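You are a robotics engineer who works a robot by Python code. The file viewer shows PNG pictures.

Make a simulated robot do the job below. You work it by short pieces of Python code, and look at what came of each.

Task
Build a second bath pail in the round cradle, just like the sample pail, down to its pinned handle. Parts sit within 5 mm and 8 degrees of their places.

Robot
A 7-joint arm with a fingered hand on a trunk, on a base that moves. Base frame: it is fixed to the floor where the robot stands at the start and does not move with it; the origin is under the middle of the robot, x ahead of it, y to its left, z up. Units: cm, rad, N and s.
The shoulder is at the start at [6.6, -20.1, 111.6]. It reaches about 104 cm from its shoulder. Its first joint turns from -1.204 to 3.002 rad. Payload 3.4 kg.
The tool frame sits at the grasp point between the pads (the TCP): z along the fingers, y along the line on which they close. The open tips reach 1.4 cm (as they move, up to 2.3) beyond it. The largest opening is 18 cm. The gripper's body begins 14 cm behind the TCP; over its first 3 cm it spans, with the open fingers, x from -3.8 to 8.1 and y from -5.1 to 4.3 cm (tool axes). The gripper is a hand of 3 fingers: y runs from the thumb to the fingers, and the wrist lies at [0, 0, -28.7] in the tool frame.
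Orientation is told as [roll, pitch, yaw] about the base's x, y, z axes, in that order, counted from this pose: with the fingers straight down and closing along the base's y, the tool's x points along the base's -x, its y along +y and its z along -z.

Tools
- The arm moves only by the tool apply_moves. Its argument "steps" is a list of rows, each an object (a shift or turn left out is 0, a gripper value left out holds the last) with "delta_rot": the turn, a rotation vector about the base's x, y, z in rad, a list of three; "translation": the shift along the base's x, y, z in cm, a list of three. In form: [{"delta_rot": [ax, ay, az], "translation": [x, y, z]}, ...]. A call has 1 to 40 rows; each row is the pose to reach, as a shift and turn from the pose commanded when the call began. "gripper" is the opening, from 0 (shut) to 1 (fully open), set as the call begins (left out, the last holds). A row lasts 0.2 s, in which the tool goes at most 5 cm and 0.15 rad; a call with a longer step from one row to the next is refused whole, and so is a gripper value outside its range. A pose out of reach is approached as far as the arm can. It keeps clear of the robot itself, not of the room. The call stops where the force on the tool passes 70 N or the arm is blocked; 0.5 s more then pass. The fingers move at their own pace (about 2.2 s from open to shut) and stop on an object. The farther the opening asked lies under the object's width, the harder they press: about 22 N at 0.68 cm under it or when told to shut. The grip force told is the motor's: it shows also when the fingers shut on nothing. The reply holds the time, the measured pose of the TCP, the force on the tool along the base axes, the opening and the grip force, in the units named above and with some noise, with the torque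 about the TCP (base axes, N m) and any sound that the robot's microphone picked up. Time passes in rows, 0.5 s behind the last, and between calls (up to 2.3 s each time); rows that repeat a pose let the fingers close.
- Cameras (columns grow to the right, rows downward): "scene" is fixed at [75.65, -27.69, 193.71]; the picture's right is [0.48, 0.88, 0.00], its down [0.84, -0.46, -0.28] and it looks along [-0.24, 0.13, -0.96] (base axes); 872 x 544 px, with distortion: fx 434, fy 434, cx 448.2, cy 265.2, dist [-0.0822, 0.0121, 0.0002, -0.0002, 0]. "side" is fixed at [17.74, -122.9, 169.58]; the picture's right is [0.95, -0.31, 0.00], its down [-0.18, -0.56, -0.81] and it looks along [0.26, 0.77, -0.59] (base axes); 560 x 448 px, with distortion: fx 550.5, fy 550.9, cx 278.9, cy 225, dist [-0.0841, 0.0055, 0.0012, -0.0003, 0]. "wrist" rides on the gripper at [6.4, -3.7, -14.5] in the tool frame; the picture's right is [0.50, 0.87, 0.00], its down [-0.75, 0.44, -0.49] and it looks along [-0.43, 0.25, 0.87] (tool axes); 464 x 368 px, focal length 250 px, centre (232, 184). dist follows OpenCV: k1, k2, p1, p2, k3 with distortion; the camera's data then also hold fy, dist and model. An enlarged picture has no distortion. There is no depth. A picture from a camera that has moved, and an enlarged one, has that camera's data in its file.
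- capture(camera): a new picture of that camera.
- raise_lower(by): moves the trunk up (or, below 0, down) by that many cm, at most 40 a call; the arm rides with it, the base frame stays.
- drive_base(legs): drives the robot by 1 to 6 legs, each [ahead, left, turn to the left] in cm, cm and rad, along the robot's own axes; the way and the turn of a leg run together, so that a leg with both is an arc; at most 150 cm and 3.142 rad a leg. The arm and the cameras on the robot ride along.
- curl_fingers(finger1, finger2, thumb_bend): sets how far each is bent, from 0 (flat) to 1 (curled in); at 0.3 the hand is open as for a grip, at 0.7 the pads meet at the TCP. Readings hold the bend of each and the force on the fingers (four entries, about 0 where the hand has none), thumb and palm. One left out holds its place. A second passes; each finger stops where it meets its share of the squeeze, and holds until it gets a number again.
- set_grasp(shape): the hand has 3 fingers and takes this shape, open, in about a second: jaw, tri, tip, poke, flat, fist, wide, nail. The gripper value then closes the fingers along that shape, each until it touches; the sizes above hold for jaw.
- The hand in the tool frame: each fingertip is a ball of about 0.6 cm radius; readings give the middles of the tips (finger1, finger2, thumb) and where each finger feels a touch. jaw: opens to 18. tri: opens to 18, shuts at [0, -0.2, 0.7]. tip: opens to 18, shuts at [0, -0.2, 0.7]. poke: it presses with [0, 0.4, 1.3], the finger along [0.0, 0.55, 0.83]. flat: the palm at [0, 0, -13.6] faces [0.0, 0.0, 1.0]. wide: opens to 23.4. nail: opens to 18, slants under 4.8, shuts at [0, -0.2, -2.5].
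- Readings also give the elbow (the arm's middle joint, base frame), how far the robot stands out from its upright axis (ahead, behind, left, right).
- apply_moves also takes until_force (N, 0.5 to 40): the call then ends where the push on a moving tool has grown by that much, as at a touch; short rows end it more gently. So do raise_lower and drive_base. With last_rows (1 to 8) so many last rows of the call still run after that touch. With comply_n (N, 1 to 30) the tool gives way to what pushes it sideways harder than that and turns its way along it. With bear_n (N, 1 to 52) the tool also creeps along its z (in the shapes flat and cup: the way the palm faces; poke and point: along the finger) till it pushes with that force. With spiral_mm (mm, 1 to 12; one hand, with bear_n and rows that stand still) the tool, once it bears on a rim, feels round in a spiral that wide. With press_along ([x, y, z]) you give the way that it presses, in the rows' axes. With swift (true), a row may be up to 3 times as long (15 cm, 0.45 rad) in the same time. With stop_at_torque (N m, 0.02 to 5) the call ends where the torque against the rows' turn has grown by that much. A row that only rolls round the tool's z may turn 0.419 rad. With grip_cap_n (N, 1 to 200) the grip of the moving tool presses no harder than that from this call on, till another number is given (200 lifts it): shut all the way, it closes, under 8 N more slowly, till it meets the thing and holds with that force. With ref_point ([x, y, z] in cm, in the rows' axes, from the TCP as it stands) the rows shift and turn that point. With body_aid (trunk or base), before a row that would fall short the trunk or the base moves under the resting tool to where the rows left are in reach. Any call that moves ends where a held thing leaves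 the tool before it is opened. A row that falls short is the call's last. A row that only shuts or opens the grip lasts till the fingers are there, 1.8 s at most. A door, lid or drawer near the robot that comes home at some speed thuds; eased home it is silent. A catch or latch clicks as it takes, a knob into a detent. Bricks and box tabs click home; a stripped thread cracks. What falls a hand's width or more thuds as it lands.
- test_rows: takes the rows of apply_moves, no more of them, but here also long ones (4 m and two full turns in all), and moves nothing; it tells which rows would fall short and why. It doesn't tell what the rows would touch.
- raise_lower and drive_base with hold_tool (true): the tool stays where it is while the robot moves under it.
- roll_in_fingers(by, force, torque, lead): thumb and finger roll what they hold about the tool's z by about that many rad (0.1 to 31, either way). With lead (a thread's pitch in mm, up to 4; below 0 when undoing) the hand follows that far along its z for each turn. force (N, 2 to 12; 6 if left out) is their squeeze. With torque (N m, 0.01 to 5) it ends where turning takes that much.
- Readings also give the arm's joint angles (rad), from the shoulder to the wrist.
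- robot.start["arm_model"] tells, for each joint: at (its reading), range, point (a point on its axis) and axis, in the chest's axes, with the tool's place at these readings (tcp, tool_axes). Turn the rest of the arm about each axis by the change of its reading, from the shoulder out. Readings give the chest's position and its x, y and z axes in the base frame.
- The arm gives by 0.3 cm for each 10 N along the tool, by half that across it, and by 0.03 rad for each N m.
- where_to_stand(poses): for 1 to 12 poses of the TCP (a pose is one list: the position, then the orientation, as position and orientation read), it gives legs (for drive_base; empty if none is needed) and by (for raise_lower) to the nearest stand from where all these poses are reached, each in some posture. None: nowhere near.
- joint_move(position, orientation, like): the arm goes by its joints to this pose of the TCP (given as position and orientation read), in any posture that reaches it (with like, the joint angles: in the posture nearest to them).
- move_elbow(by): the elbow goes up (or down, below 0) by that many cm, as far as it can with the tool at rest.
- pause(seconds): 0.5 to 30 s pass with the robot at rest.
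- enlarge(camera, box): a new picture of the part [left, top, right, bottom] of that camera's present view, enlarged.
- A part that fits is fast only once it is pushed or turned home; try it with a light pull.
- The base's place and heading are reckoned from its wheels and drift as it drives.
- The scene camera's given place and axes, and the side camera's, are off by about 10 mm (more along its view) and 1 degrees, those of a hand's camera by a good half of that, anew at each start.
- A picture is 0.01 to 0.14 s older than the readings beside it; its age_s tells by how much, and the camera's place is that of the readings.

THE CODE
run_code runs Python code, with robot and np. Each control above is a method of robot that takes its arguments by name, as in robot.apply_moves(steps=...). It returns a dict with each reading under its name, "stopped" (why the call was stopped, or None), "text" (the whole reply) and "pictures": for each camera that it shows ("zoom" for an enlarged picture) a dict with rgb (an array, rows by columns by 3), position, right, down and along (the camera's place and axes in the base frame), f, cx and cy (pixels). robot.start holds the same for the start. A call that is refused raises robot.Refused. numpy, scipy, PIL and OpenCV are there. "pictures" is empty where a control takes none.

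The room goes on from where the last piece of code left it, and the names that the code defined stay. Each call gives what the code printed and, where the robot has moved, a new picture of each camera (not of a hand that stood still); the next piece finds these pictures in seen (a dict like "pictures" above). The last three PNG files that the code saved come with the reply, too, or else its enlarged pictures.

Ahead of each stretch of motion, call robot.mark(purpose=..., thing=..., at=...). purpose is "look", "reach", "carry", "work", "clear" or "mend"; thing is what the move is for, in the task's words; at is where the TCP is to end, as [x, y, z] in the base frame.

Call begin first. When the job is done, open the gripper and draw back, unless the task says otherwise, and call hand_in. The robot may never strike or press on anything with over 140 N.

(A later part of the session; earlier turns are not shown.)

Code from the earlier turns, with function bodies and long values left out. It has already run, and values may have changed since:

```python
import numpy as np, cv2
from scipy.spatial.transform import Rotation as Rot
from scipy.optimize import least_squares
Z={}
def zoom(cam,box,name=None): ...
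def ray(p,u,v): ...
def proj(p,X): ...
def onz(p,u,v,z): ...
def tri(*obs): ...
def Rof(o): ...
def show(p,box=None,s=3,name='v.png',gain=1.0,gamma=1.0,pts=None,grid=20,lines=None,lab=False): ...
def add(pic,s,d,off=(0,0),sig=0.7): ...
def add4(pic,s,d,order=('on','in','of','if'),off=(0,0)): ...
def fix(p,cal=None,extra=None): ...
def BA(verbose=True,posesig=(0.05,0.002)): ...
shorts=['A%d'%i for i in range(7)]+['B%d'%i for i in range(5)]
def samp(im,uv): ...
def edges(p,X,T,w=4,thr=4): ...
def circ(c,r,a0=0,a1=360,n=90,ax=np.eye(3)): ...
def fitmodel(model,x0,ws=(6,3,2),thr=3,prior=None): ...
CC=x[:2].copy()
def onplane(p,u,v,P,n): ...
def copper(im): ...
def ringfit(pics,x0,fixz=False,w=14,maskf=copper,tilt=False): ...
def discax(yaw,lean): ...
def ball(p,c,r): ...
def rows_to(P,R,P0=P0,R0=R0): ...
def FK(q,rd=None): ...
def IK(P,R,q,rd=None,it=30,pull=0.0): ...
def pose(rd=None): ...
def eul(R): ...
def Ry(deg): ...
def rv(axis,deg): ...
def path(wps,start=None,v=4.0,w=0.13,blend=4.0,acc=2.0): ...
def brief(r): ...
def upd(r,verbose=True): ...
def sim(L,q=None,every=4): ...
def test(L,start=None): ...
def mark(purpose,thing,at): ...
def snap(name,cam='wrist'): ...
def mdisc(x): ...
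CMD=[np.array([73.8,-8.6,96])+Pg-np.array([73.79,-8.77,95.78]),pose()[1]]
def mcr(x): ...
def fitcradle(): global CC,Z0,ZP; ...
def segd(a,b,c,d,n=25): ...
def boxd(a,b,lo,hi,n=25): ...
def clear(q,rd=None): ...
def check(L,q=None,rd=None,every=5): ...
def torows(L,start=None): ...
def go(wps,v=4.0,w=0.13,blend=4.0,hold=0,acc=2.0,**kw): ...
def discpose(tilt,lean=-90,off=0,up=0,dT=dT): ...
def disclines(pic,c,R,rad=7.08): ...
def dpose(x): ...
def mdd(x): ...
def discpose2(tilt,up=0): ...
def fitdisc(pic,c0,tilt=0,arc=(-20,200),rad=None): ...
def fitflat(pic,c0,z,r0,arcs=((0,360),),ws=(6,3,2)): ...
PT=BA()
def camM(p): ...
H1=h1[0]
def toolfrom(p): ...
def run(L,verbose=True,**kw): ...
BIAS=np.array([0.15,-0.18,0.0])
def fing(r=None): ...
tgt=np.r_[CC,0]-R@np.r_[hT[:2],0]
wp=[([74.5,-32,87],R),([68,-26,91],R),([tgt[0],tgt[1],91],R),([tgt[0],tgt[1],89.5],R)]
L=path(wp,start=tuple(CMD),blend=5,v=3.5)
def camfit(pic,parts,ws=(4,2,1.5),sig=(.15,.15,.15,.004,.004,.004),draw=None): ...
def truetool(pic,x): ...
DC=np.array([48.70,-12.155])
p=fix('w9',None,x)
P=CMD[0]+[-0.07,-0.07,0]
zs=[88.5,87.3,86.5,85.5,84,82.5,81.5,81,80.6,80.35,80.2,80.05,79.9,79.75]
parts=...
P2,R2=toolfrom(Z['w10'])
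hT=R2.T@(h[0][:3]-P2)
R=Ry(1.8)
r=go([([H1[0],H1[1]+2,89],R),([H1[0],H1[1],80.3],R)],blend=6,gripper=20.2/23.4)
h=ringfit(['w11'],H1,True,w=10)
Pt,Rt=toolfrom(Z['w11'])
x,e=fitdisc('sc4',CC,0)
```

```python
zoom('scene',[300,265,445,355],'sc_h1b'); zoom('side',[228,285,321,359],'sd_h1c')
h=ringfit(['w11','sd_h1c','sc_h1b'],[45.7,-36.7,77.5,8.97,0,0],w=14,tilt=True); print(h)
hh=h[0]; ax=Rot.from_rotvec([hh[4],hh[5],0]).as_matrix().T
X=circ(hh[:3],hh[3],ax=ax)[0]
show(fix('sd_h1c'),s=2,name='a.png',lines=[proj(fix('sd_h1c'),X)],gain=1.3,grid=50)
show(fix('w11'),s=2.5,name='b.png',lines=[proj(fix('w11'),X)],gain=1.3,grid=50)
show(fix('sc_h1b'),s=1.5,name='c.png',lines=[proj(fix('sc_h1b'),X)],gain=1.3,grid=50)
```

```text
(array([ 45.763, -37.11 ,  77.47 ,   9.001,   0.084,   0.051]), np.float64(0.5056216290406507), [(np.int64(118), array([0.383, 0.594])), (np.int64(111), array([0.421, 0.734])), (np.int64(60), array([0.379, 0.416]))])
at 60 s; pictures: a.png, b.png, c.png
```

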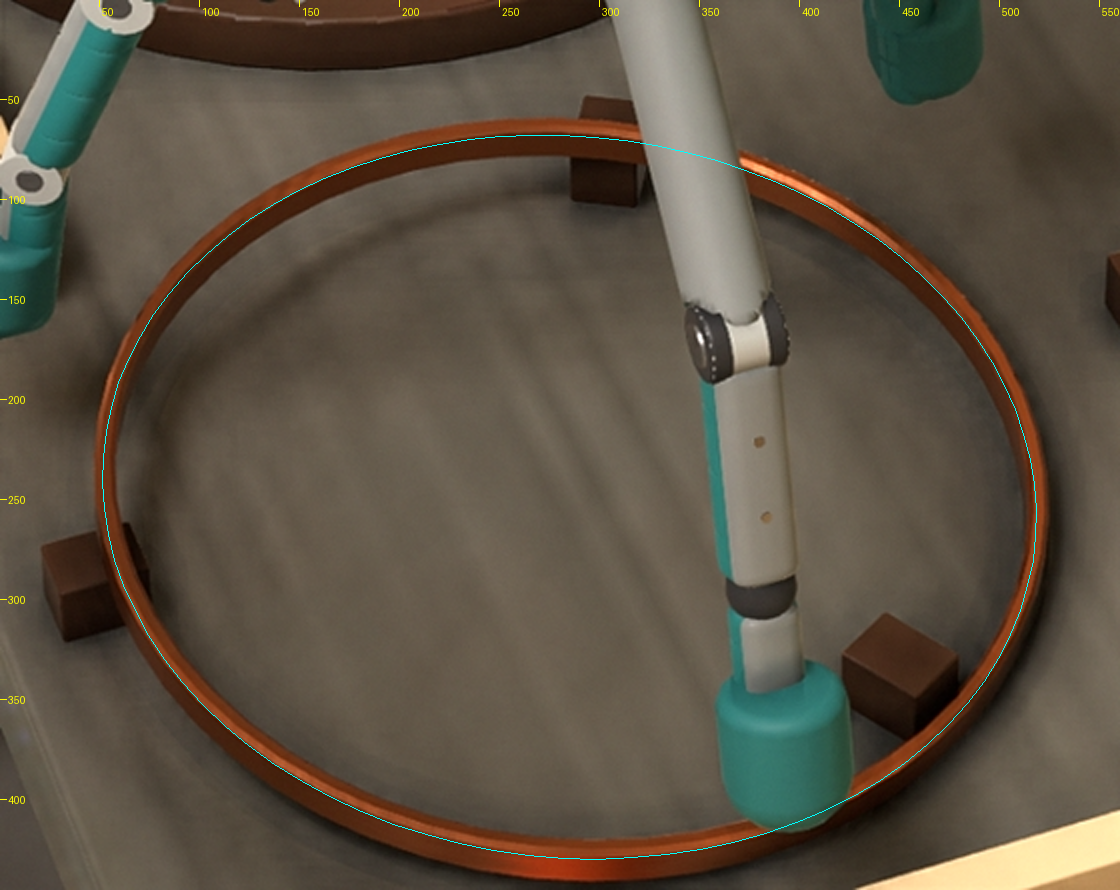

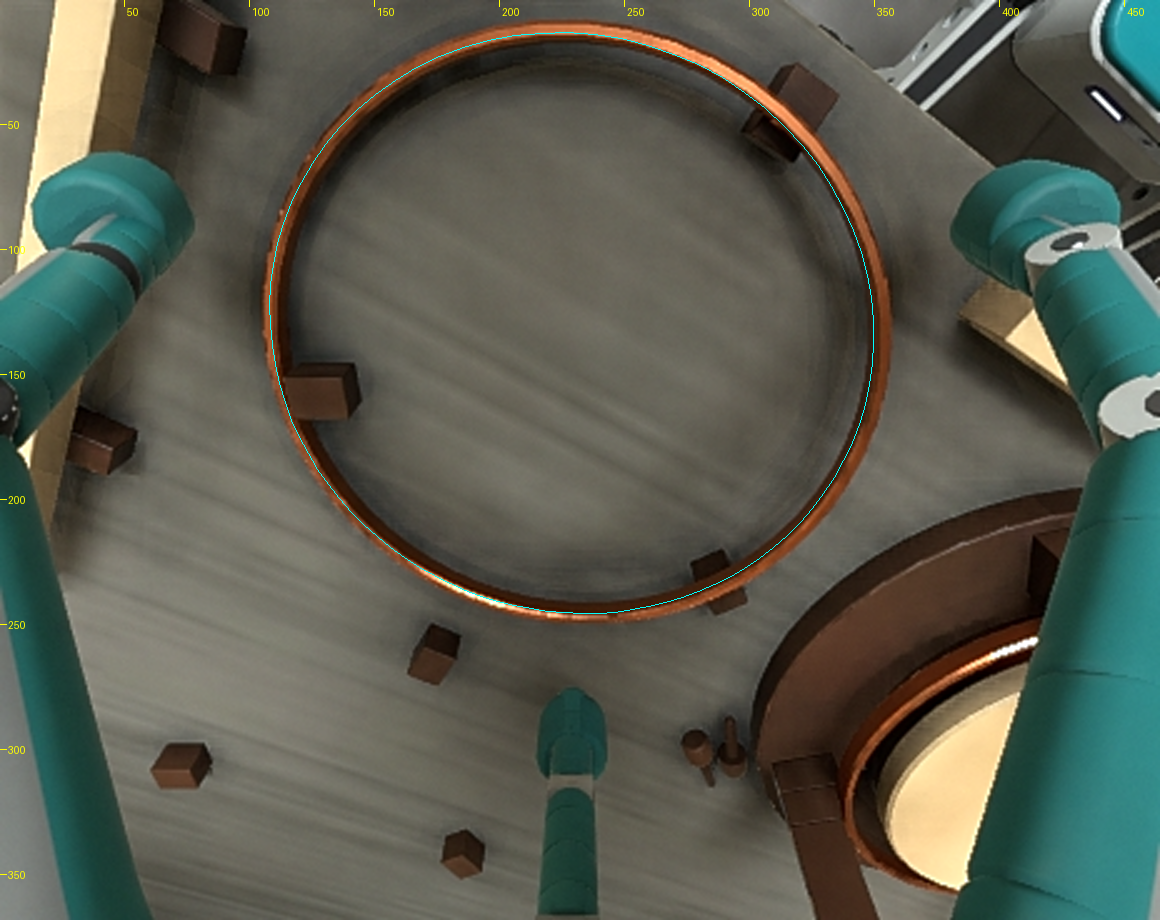

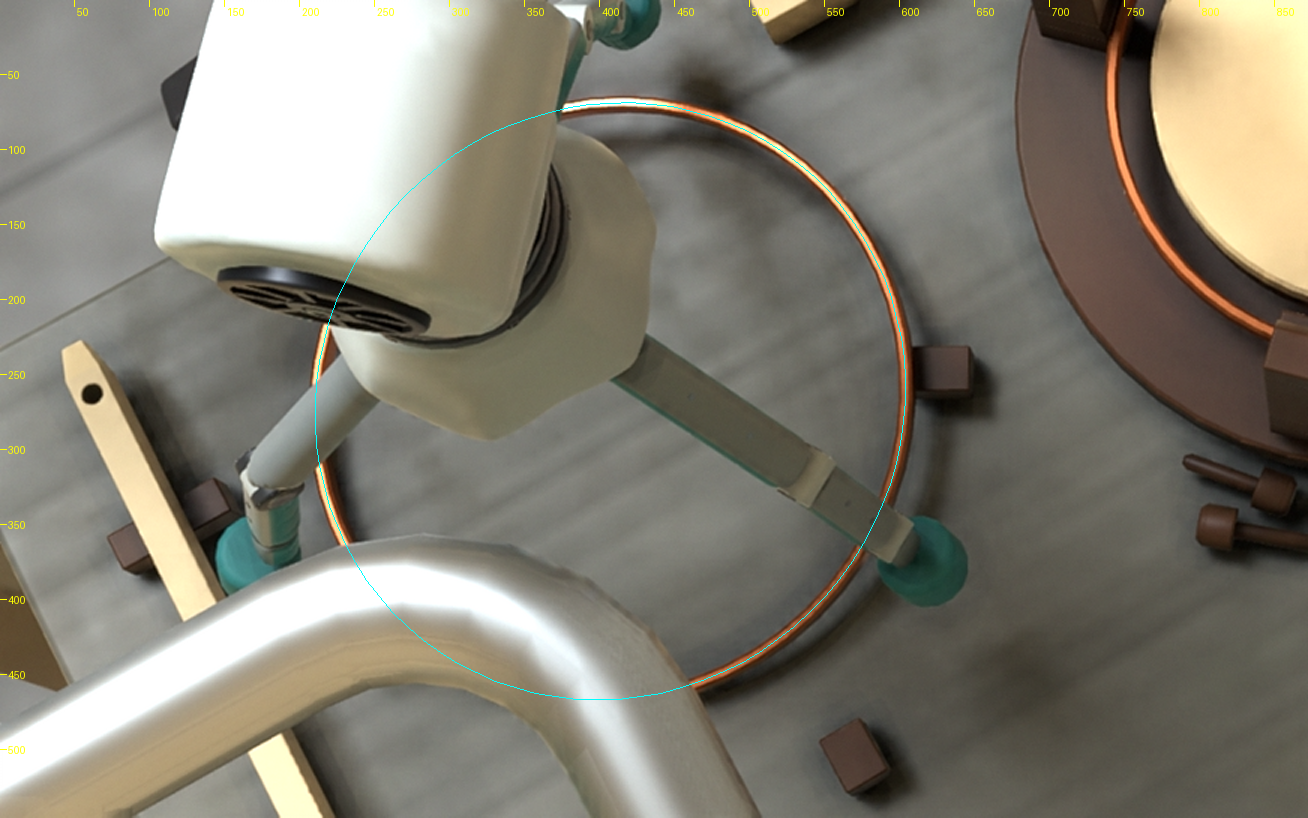

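```python
Rt_=Rot.from_rotvec([hh[4],hh[5],0]).as_matrix()@Ry(1.8)
Pg=hh[:3]-Rt_[:,2]*0.8
print(Pg)
r=go([(Pg+[0,0,1.6],Rt_),(Pg,Rt_)],v=1.0,w=0.05,blend=1,gripper=19.6/23.4); fing()
r=run([tuple(CMD)]*4,gripper=16.5/23.4,grip_cap_n=10); fing()
zoom('side',[228,285,321,359],'tmp'); show(fix('tmp'),s=2,name='a.png',gain=1.3,grid=50)
```

```text
[ 45.804 -37.177  78.266]
t 60.9 P [ 45.69 -37.11  78.26] O [4.81 2.75 1.95] F [0.6, -0.2, -1.3] M [0.01, 0.01, 0.0] w 19.55 ff 0.0 stop None
   err [ 0.036 -0.113 -0.006] [-0.08 -0.03  0.03]
   tips [[9.0, 5.19, 0.18], [-9.01, 5.16, 0.34], [0.05, -10.52, 0.28]] ff [0.1, 0.1, 0.1, 0.0, 0.0, 0.0] touch None bend [0.25, 0.25, 0.31] meanF None
t 62.4 P [ 45.68 -37.12  78.27] O [4.76 2.75 1.95] F [0.0, -0.1, 1.1] M [-0.08, 0.0, 0.0] w 17.61 ff 9.5 stop None
   err [ 0.026 -0.123  0.004] [-0.14 -0.03  0.04]
   tips [[8.42, 4.9, 0.67], [-8.46, 4.8, 0.71], [-0.01, -9.28, 0.84]] ff [9.3, 9.4, 0.1, 0.0, 9.5, 0.1] touch [[8.05, 4.7, 0.41], [-8.03, 4.7, 0.42], [-0.04, -8.95, 0.48]] bend [0.3, 0.3, 0.31] meanF [-0.11, -0.14, 0.7]
at 62 s; pictures: scene, wrist, side, a.png
```

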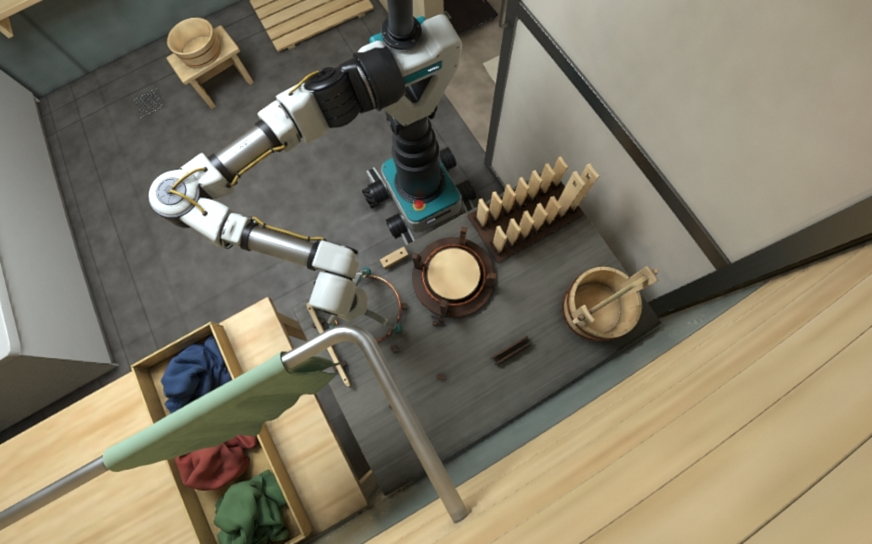

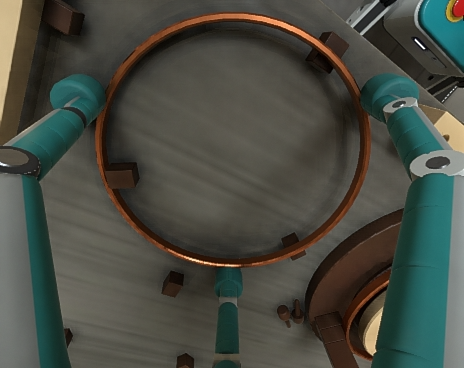

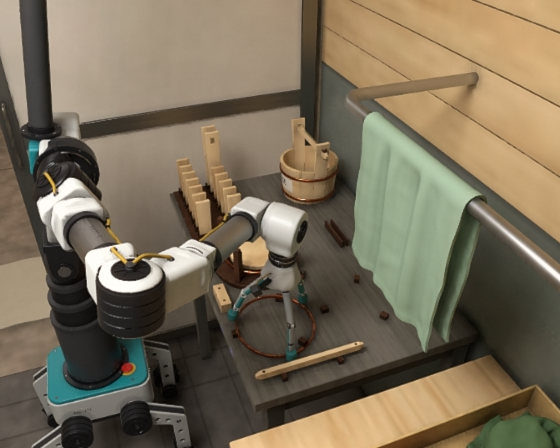

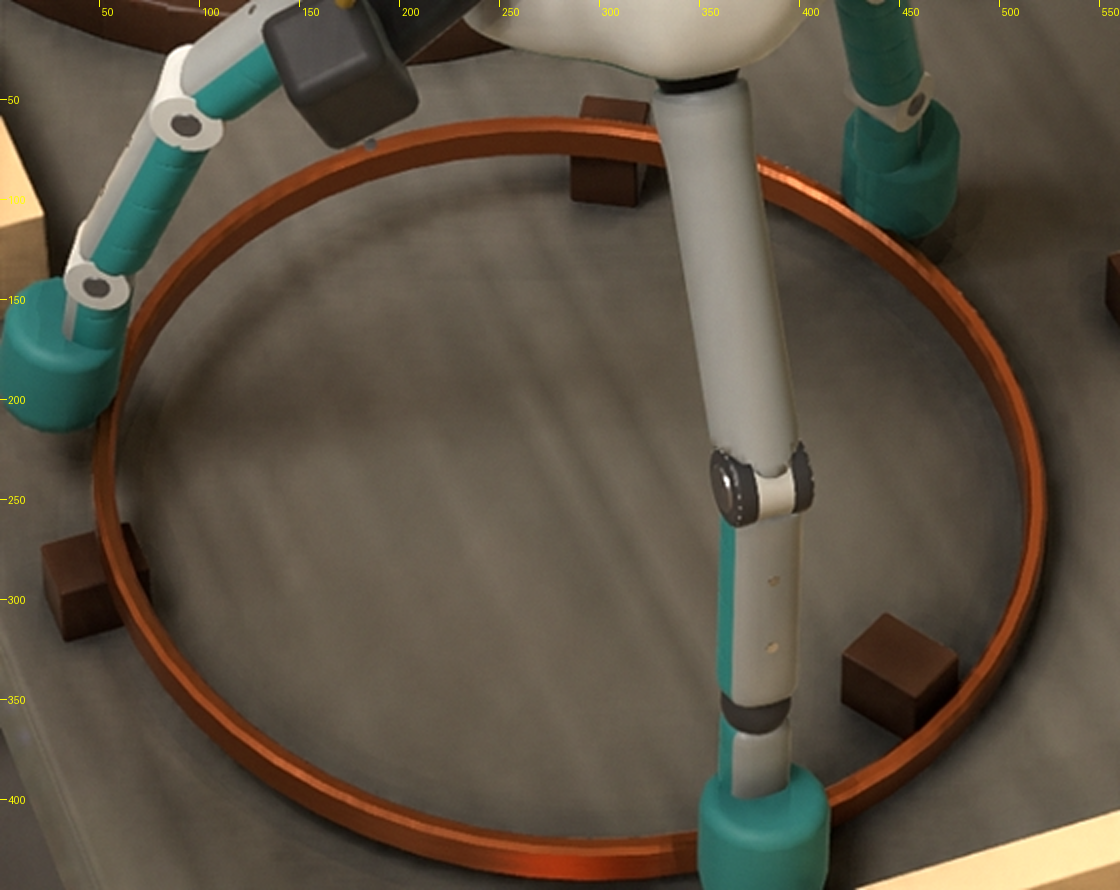

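```python
mark('carry','upper (large) hoop',[*CC,87.3])
R=Ry(1.8); tgt=np.r_[CC,0]-R@np.r_[0,0.18,0]
wp=[(CMD[0]+[0.05,-0.08,2.5],CMD[1],1.5),([46,-35,91],R),([tgt[0],tgt[1],91],R),([tgt[0],tgt[1],89.3],R)]
r=go(wp,blend=3,v=3.5); fing()
zoom('wrist',[0,0,464,368],'w12')
parts=[circ([*DC,ZP+1.1],7.05,n=120)]+[circ([*CC,Z0-0.1],11.37,a,b,n=20) for a,b in((-125,-60),(-170,-145),(150,190),(55,125),(-25,35))]
x,e=camfit('w12',parts); print(x,e)
Pt,Rt=truetool('w12',x); print('tool',Pt,np.degrees(eul(Rt)),'cmd',CMD[0])
P2,R2=toolfrom(Z['w12']); h=ringfit(['w12'],[*(P2+R2@[0,0.1,0.7]),9.0],True,w=8); hT=R2.T@(h[0][:3]-P2); print(h,hT,'hoop centre',Pt+Rt@hT-np.r_[CC,0])
zoom('side',[205,180,308,262],'sd12'); zoom('scene',[380,225,525,315],'sc12')
h3=ringfit(['w12','sd12','sc12'],[*h[0],0,0],w=8,tilt=True); print(h3)
X=circ(h3[0][:3],h3[0][3])[0]
show(fix('sd12'),s=2,name='a.png',lines=[proj(fix('sd12'),X)],gain=1.3,grid=50)
```

```text
t 65.7 P [ 48.45 -12.05  89.45] O [0.23 0.23 1.83] F [0.2, 0.0, -0.3] M [0.03, -0.01, -0.04] w 17.76 ff 9.9 stop None
   err [-0.065  0.109  0.15 ] [0.22 0.24 0.03]
   tips [[8.42, 4.9, 0.67], [-8.38, 4.85, 0.75], [0.04, -9.16, 0.82]] ff [9.7, 9.8, 0.0, 0.0, 9.0, 0.1] touch [[7.98, 4.73, 0.46], [-8.08, 4.7, 0.41], [0.04, -8.82, 0.63]] bend [0.3, 0.3, 0.31] meanF None
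[-0.062  0.123  0.134  0.002  0.001  0.001] 0.013118963165339545
tool [ 48.71  -12.281  89.552] [0.173 0.389 1.802] cmd [ 48.665 -12.339  89.3  ]
(array([ 48.409, -12.004,  88.922,   8.886]), np.float64(0.3866279580537464), [(np.int64(120), array([0.626, 0.748]))]) [0.139 0.314 0.701] hoop centre [-0.102  0.189 88.852]
(array([ 48.534, -12.001,  88.676,   9.011,   0.013,   0.   ]), np.float64(0.39671948948069535), [(np.int64(120), array([0.636, 0.777])), (np.int64(28), array([0.358, 0.607])), (np.int64(63), array([0.395, 0.489]))])
at 66 s; pictures: scene, wrist, side, a.png
```

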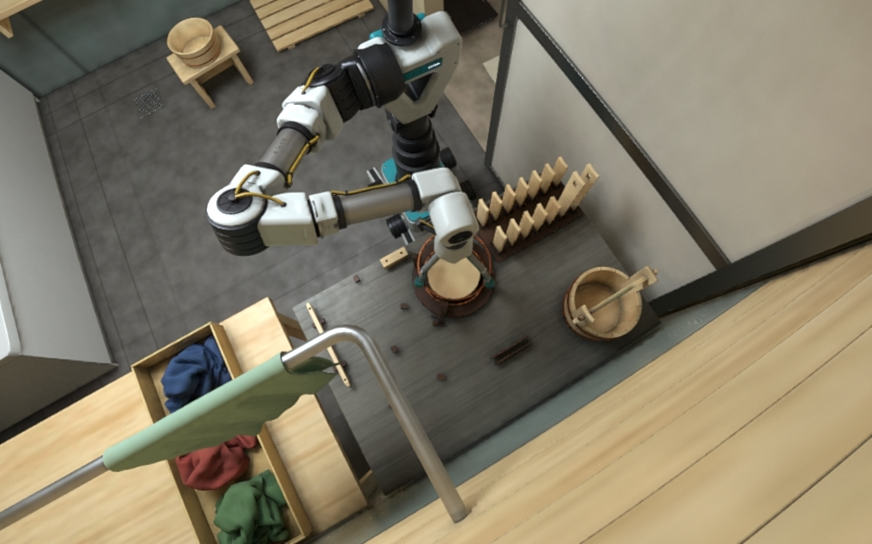

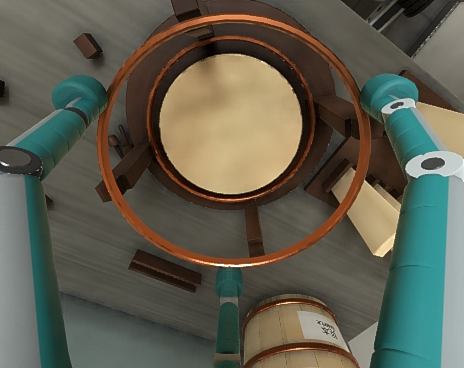

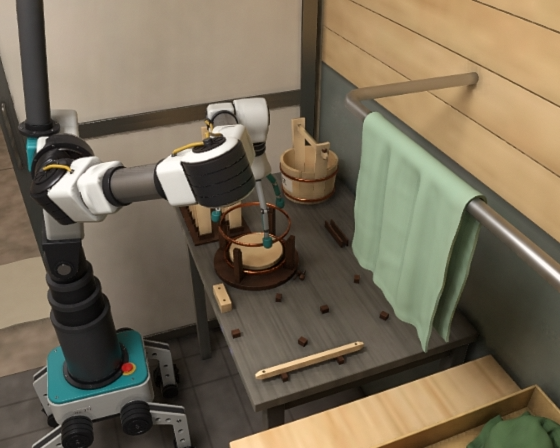

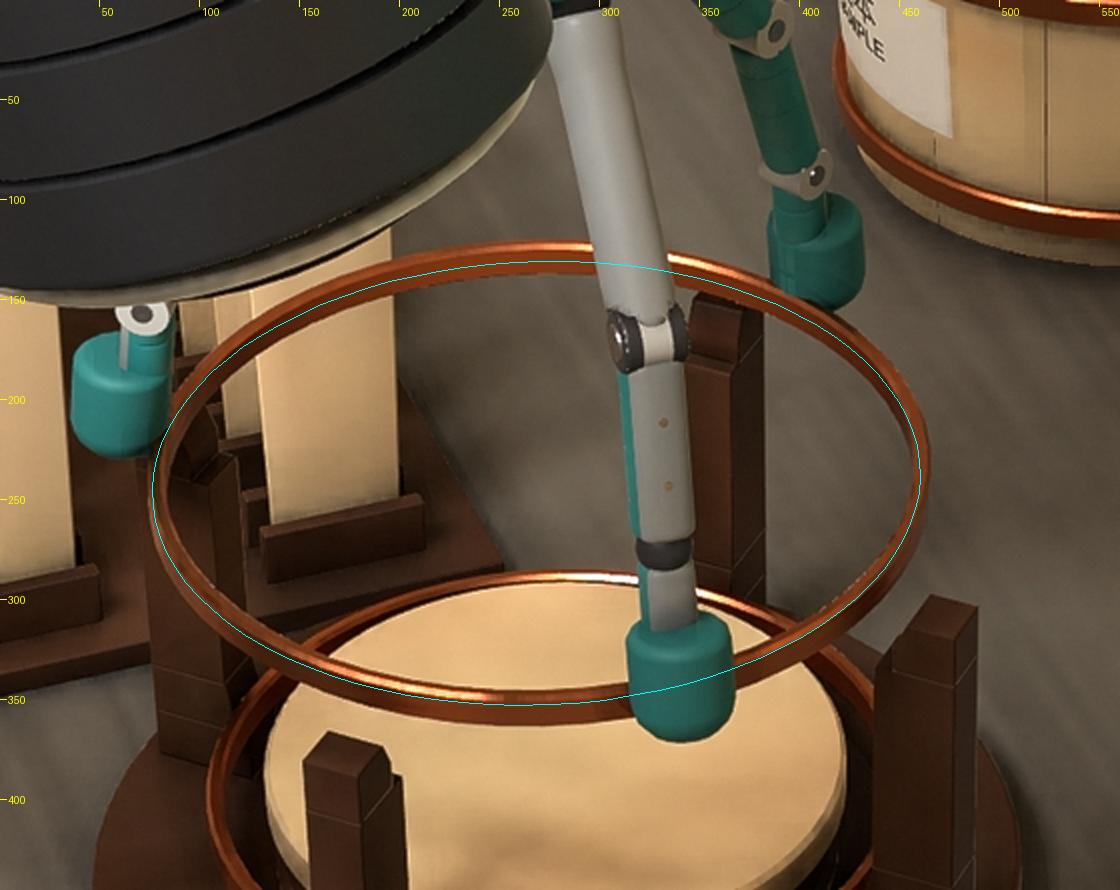

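```python
P=CMD[0]+[0.06,-0.16,0]; R=rv([1,0,0],-0.7)@CMD[1]
r=run([(P-[0,0,d],R) for d in (0.3,0.7,1.1,1.4,1.65,1.85,2.0,2.15,2.3,2.45)],until_force=2.5); fing(); print(P[2]-CMD[0][2])
zoom('side',[205,190,308,272],'sd12'); zoom('scene',[380,225,525,315],'sc12'); zoom('wrist',[0,0,464,368],'w12')
h3=ringfit(['w12','sd12','sc12'],[*CC,86.6,9,0,0],w=8,tilt=True); print(h3)
X=circ([*CC,Z0+9.22],9)[0]
show(fix('sd12'),s=2,name='a.png',lines=[proj(fix('sd12'),X)],gain=1.3,grid=50)
show(fix('sc12'),s=1.5,name='b.png',lines=[proj(fix('sc12'),X)],gain=1.3,grid=50)
```

```text
t 67.8 P [ 48.6  -12.32  87.55] O [-0.52  0.29  1.95] F [-0.4, 0.9, 2.0] M [-0.09, 0.02, 0.0] w 17.68 ff 10.2 stop stopped in row 8: the force on the tool changed by as much as was asked; the commanded pose now lies on the row's line, as far along as the tool got
   err [ 0.025 -0.001  0.   ] [0.18 0.27 0.15]
   tips [[8.42, 4.9, 0.67], [-8.28, 4.9, 0.75], [0.04, -9.16, 0.82]] ff [10.1, 10.3, 0.0, 0.0, 8.5, 0.0] touch [[7.94, 4.85, 0.34], [-8.06, 4.71, 0.42], [-0.03, -8.75, 0.47]] bend [0.29, 0.3, 0.31] meanF None
1.7500000000000142
(array([ 48.685, -12.146,  86.645,   8.982,   0.015,   0.001]), np.float64(0.516169158869314), [(np.int64(117), array([0.636, 0.778])), (np.int64(36), array([0.368, 0.605])), (np.int64(64), array([0.402, 0.529]))])
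at 68 s; pictures: scene, wrist, side, a.png, b.png
```

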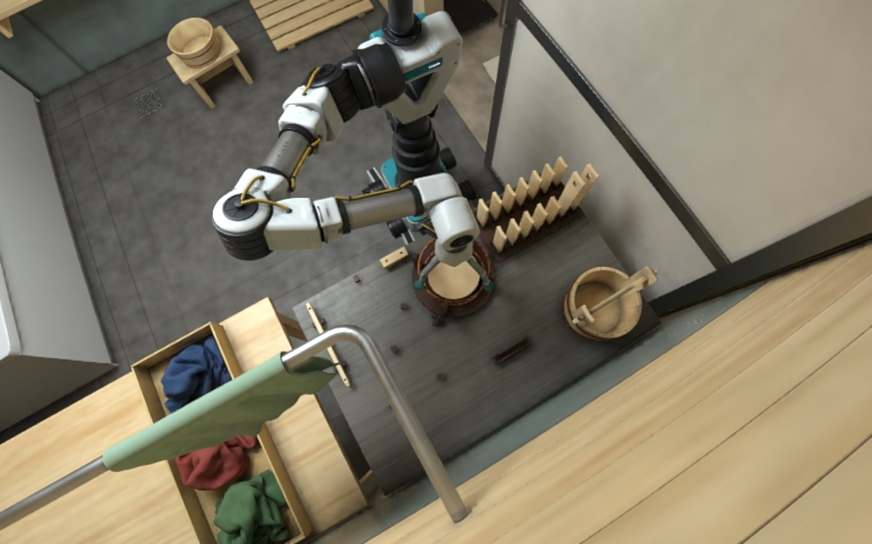

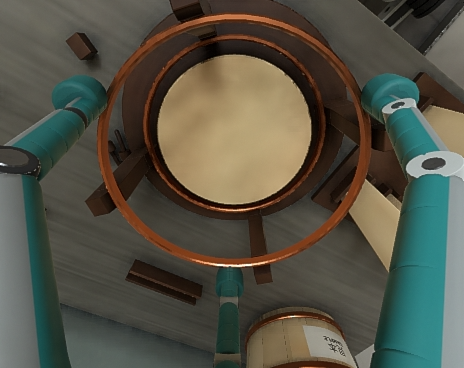

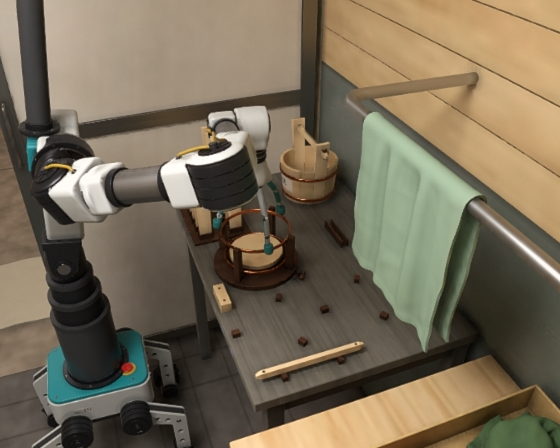

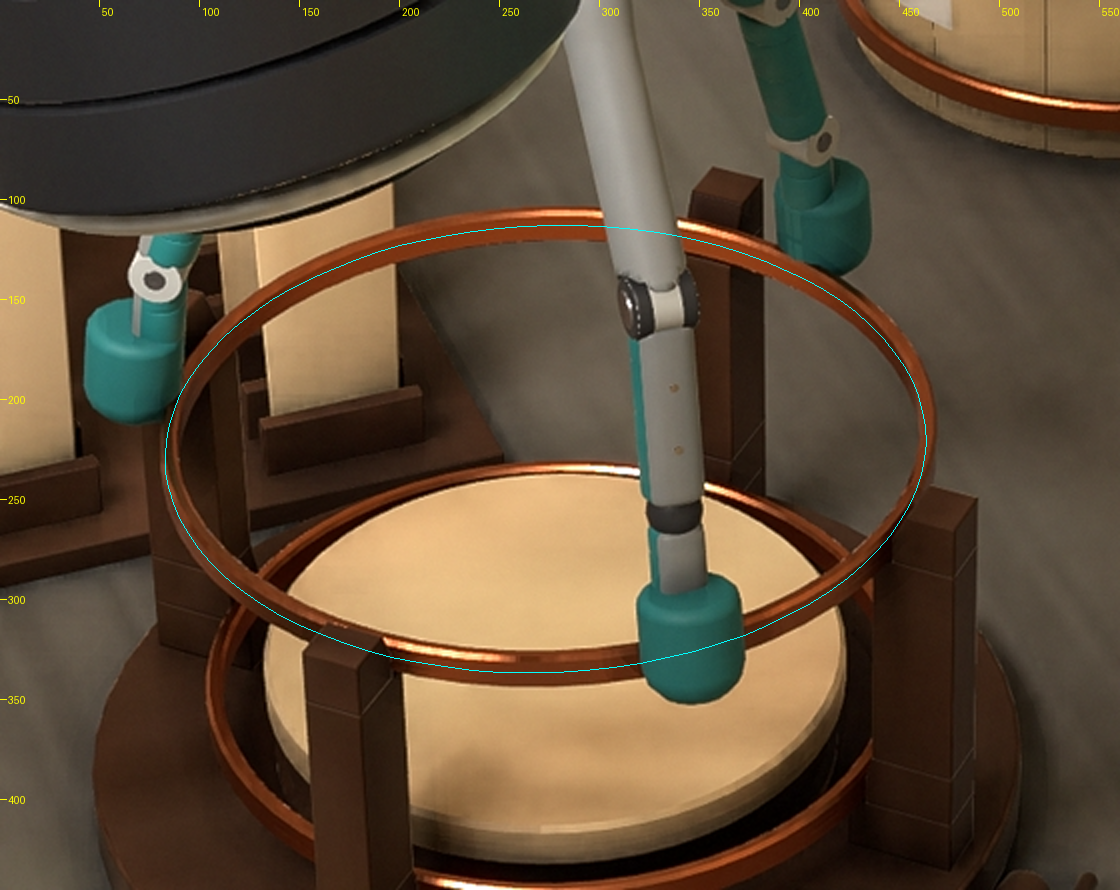

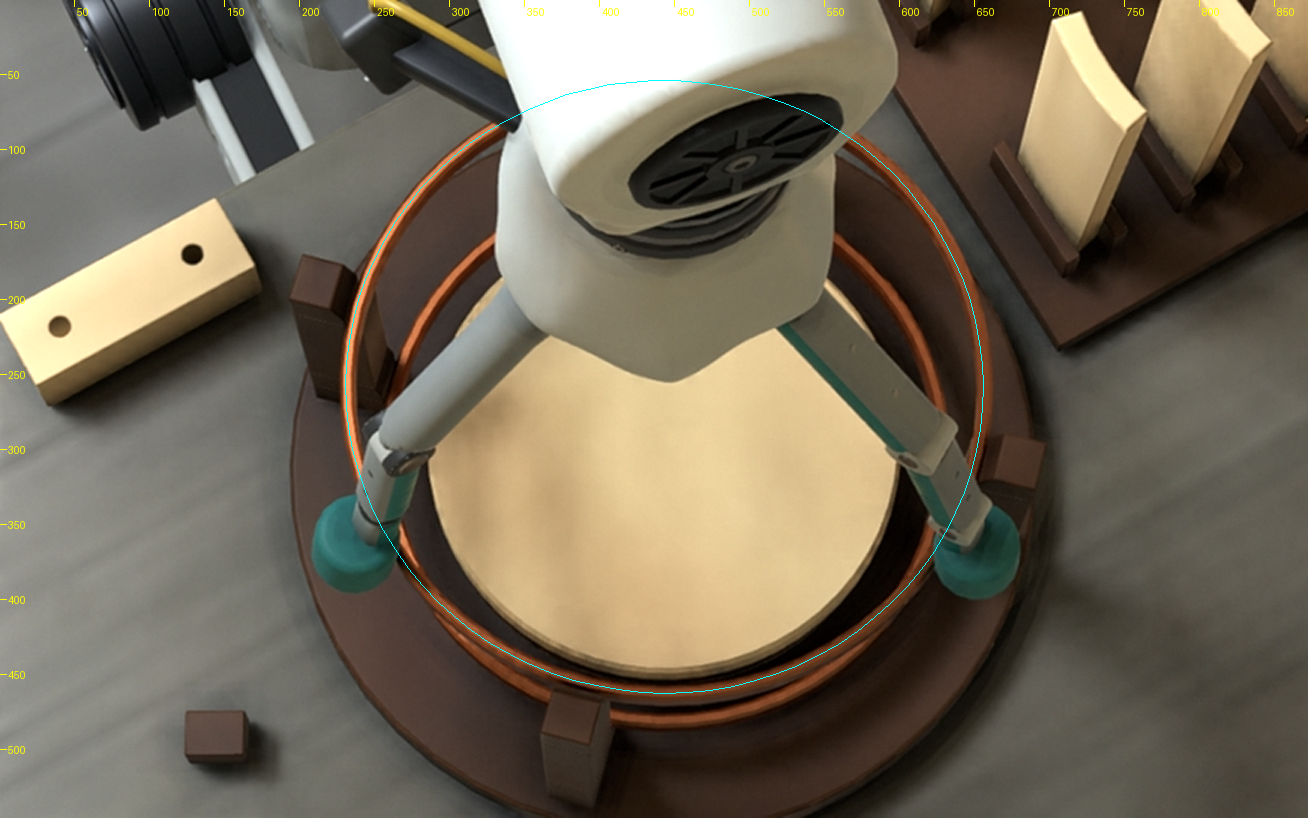

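```python
sh=shorts
SC={s:np.array([PT[s+k] for k in('on','in','of','if')]) for s in shorts+['B5','B6']}
for s,c in SC.items(): print(s,c.mean(0),'wo %.2f wi %.2f t %.2f'%(np.linalg.norm(c[0]-c[2]),np.linalg.norm(c[1]-c[3]),(np.linalg.norm(c[0]-c[1])+np.linalg.norm(c[2]-c[3]))/2),'yaw %.1f'%np.degrees(np.arctan2(*(c[2]+c[3]-c[0]-c[1])[[1,0]])),'dz out-in %.2f'%((c[0]+c[2]-c[1]-c[3])[2]/2))
print(PT['Rk1'])
# long edges of B0 from two cameras
def edgeplane(p,a,b):
    o,d1=ray(p,*a); _,d2=ray(p,*b); n=np.cross(d1,d2); return o,n/np.linalg.norm(n)
def line3(*E):
    N=np.array([n for o,n in E]); d=np.linalg.svd(N)[2][-1]; d=d*np.sign(d[2]); return d
e1=edgeplane(fix('w4_r'),(657/2.5,794/2.5),(388/2.5,378/2.5)); e2=edgeplane(fix('sd_cr'),(40+350/3,20),(40+363/3,20+492/3))
print('B0 of edge',line3(e1,e2))
e1=edgeplane(fix('w4_r'),(898/2.5,577/2.5),(524/2.5,223/2.5)); e2=edgeplane(fix('sd_cr'),(40+102/3,20),(40+148/3,20+541/3))
print('B0 on edge',line3(e1,e2))
# sample rim
c=(np.mean([PT['SL'+k] for k in('on','in','of','if')],0)+np.mean([PT['SR'+k] for k in('on','in','of','if')],0))/2; print(c)
zt=c[2]-21.4
def ms(x):
    return [('sc_pail',*circ([x[0],x[1],zt+11.95],x[2],110,200,n=50)),('sc_pail',*circ([x[0],x[1],zt+11.95],x[2],20,70,n=40)),('sc_pail',*circ([x[0],x[1],zt+11.95],x[3],-70,-10,n=40)),('sc_pail',*circ([x[0],x[1],zt+11.95],x[3],200,250,n=40))]
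x,e,n=fitmodel(ms,[c[0],c[1],8.98,8.13],ws=(4,2)); print('sample rim',x,e,zt)
show(fix('sc_pail'),[100,20,750,545],s=1.8,name='a.png',lines=[proj(fix('sc_pail'),X) for k,X,T in ms(x)],gain=1.3,grid=50)
```

```text
A0 [38.183  2.537 88.752] wo 3.92 wi 3.55 t 0.84 yaw 2.7 dz out-in -0.03
A1 [38.029  6.706 88.766] wo 3.91 wi 3.52 t 0.83 yaw 1.9 dz out-in -0.03
A2 [37.885 10.906 88.768] wo 3.90 wi 3.50 t 0.85 yaw 2.3 dz out-in -0.02
A3 [37.733 15.095 88.768] wo 3.92 wi 3.52 t 0.85 yaw 2.1 dz out-in -0.04
A4 [37.595 19.302 88.759] wo 3.93 wi 3.52 t 0.86 yaw 2.5 dz out-in -0.03
A5 [37.455 23.502 88.751] wo 3.92 wi 3.51 t 0.86 yaw 2.2 dz out-in -0.01
A6 [37.315 27.703 88.746] wo 3.93 wi 3.49 t 0.87 yaw 1.9 dz out-in -0.02
B0 [46.971  2.803 88.769] wo 3.92 wi 3.51 t 0.88 yaw 1.9 dz out-in -0.02
B1 [46.809  7.008 88.773] wo 3.87 wi 3.51 t 0.85 yaw 1.8 dz out-in -0.03
B2 [46.684 11.196 88.775] wo 3.88 wi 3.50 t 0.87 yaw 2.3 dz out-in -0.01
B3 [46.535 15.394 88.77 ] wo 3.88 wi 3.49 t 0.86 yaw 2.5 dz out-in -0.03
B4 [46.395 19.593 88.766] wo 3.89 wi 3.50 t 0.85 yaw 2.3 dz out-in -0.03
B5 [46.261 23.831 98.242] wo 4.26 wi 3.90 t 0.85 yaw 1.8 dz out-in -0.02
B6 [46.113 28.063 98.173] wo 4.30 wi 3.91 t 0.85 yaw 1.6 dz out-in -0.03
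[50.995  0.586 76.757]
B0 of edge [0.028 0.024 0.999]
B0 on edge [-0.025 -0.053  0.998]
[74.717 16.74  97.445]
sample rim [74.7   16.713  8.906  8.048] 0.2515346131227213 76.0445384806041
at 68 s; pictures: a.png
```

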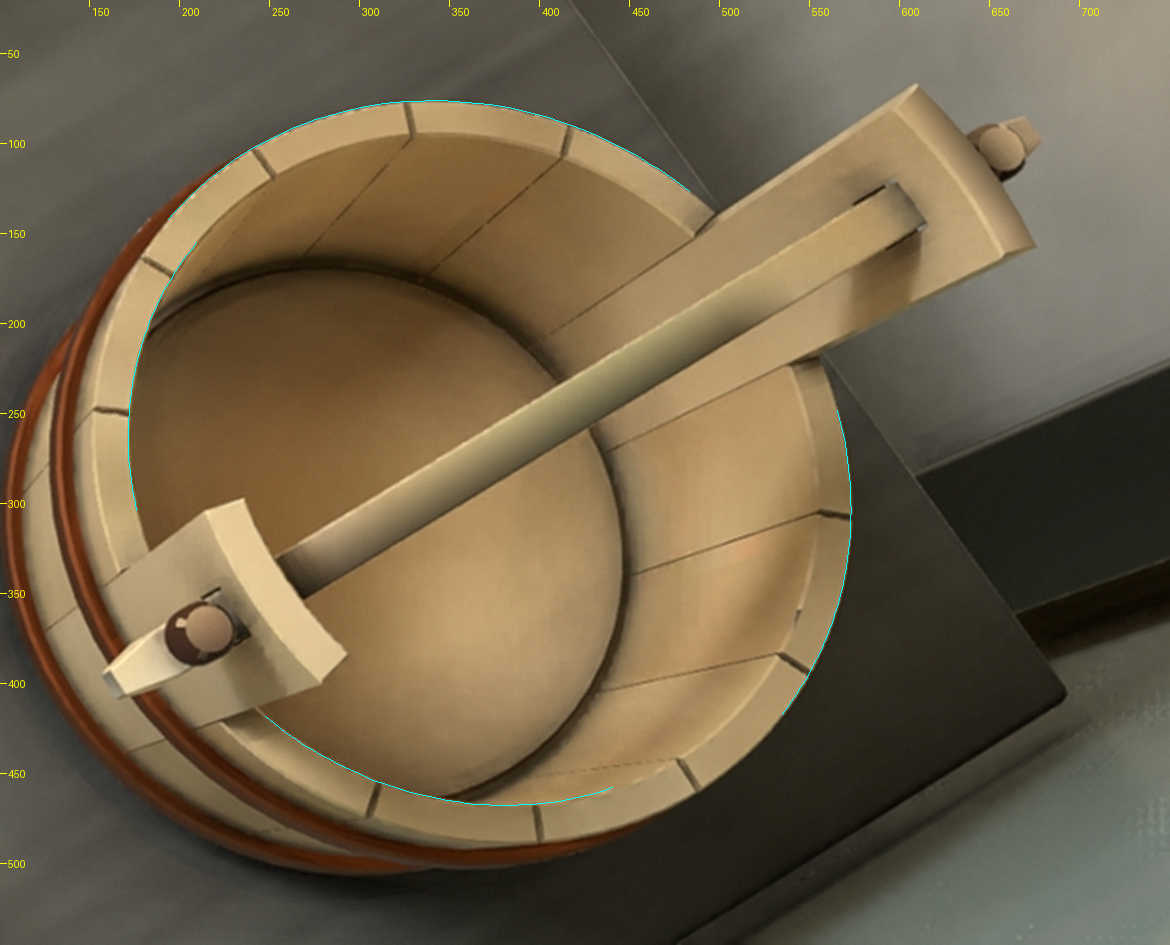

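```python
mark('clear','upper (large) hoop',CMD[0]+[0,0,14])
r=run([tuple(CMD)]*2,gripper=19.6/23.4,grip_cap_n=200); fing()
p0=pose()[0]
r=upd(robot.raise_lower(by=14)); print(r['text'])
CMD[0]=CMD[0]+[0,0,pose()[0][2]-p0[2]]
print(CMD[0],pose()[0]+BIAS)
zoom('side',[205,190,308,272],'sd13'); zoom('scene',[380,225,525,315],'sc13'); zoom('wrist',[100,30,340,220],'w13')
h3=ringfit(['sd13','sc13'],[*CC,86.6,9,0,0],w=7,tilt=True); print(h3)
X=circ([*CC,Z0+9.22],9)[0]
show(fix('sd13'),s=2,name='a.png',lines=[proj(fix('sd13'),X)],gain=1.3,grid=50)
show(fix('w13'),s=2,name='b.png',lines=[proj(fix('w13'),X)],gain=1.3,grid=50)
```

```text
t 69.2 P [ 48.58 -12.29  87.56] O [-0.34  0.23  1.83] F [-0.2, 0.0, 0.0] M [-0.03, -0.02, -0.01] w 19.59 ff 0.0 stop None
   err [0.005 0.029 0.01 ] [0.35 0.22 0.03]
   tips [[9.02, 5.32, 0.24], [-8.99, 5.24, 0.3], [0.0, -10.35, 0.27]] ff [0.1, 0.1, 0.1, 0.0, 0.0, 0.0] touch None bend [0.25, 0.25, 0.31] meanF [-0.08, 0.51, 0.21]
t 71.5 P [ 48.6  -12.27 101.38] O [-0.52 -0.11  1.89] F [-0.4, 0.1, 0.0] M [-0.02, -0.02, 0.0] w 19.62 ff 0.1 stop None
clock: 71.5
position: [48.6, -12.27, 101.38]
orientation: [-0.009, -0.002, 0.033]
wrist_force: [-0.4, 0.1, 0.0]
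moment: [-0.02, -0.02, 0.0]
grip_width: 19.62
finger_force: 0.1
shape: wide
bend: [0.25, 0.25, 0.31]
finger forces: [0.0, 0.0, 0.0, 0.0, 0.0, 0.1]
fingertips: [[9.02, 5.32, 0.24], [-9.0, 5.17, 0.3], [0.0, -10.35, 0.27]]
joint angles: [1.573, 0.77, -1.421, 2.171, 1.625, -1.702, -0.201]
elbow: [32.6, -44.62, 125.9]
trunk travel left (down, up): [-37.0, 17.3]
robot x, y, heading: [-0.07, -0.16, 0.006]
stands out: [58.4, 25.6, 23.9, 52.4]
chest position: [1.12, -0.49, 126.32]
chest axes: [[0.9996, 0.0001, -0.0297], [0.0, 1.0, 0.0039], [0.0297, -0.0039, 0.9996]]
[ 48.725 -12.499 101.37 ] [ 48.75 -12.45 101.38]
(array([ 48.707, -12.182,  86.468,   8.973,  -0.026,  -0.03 ]), np.float64(0.23477876673713774), [(np.int64(20), array([0.389, 0.57 ])), (np.int64(45), array([0.39 , 0.467]))])
at 72 s; pictures: scene, wrist, side, a.png, b.png
```

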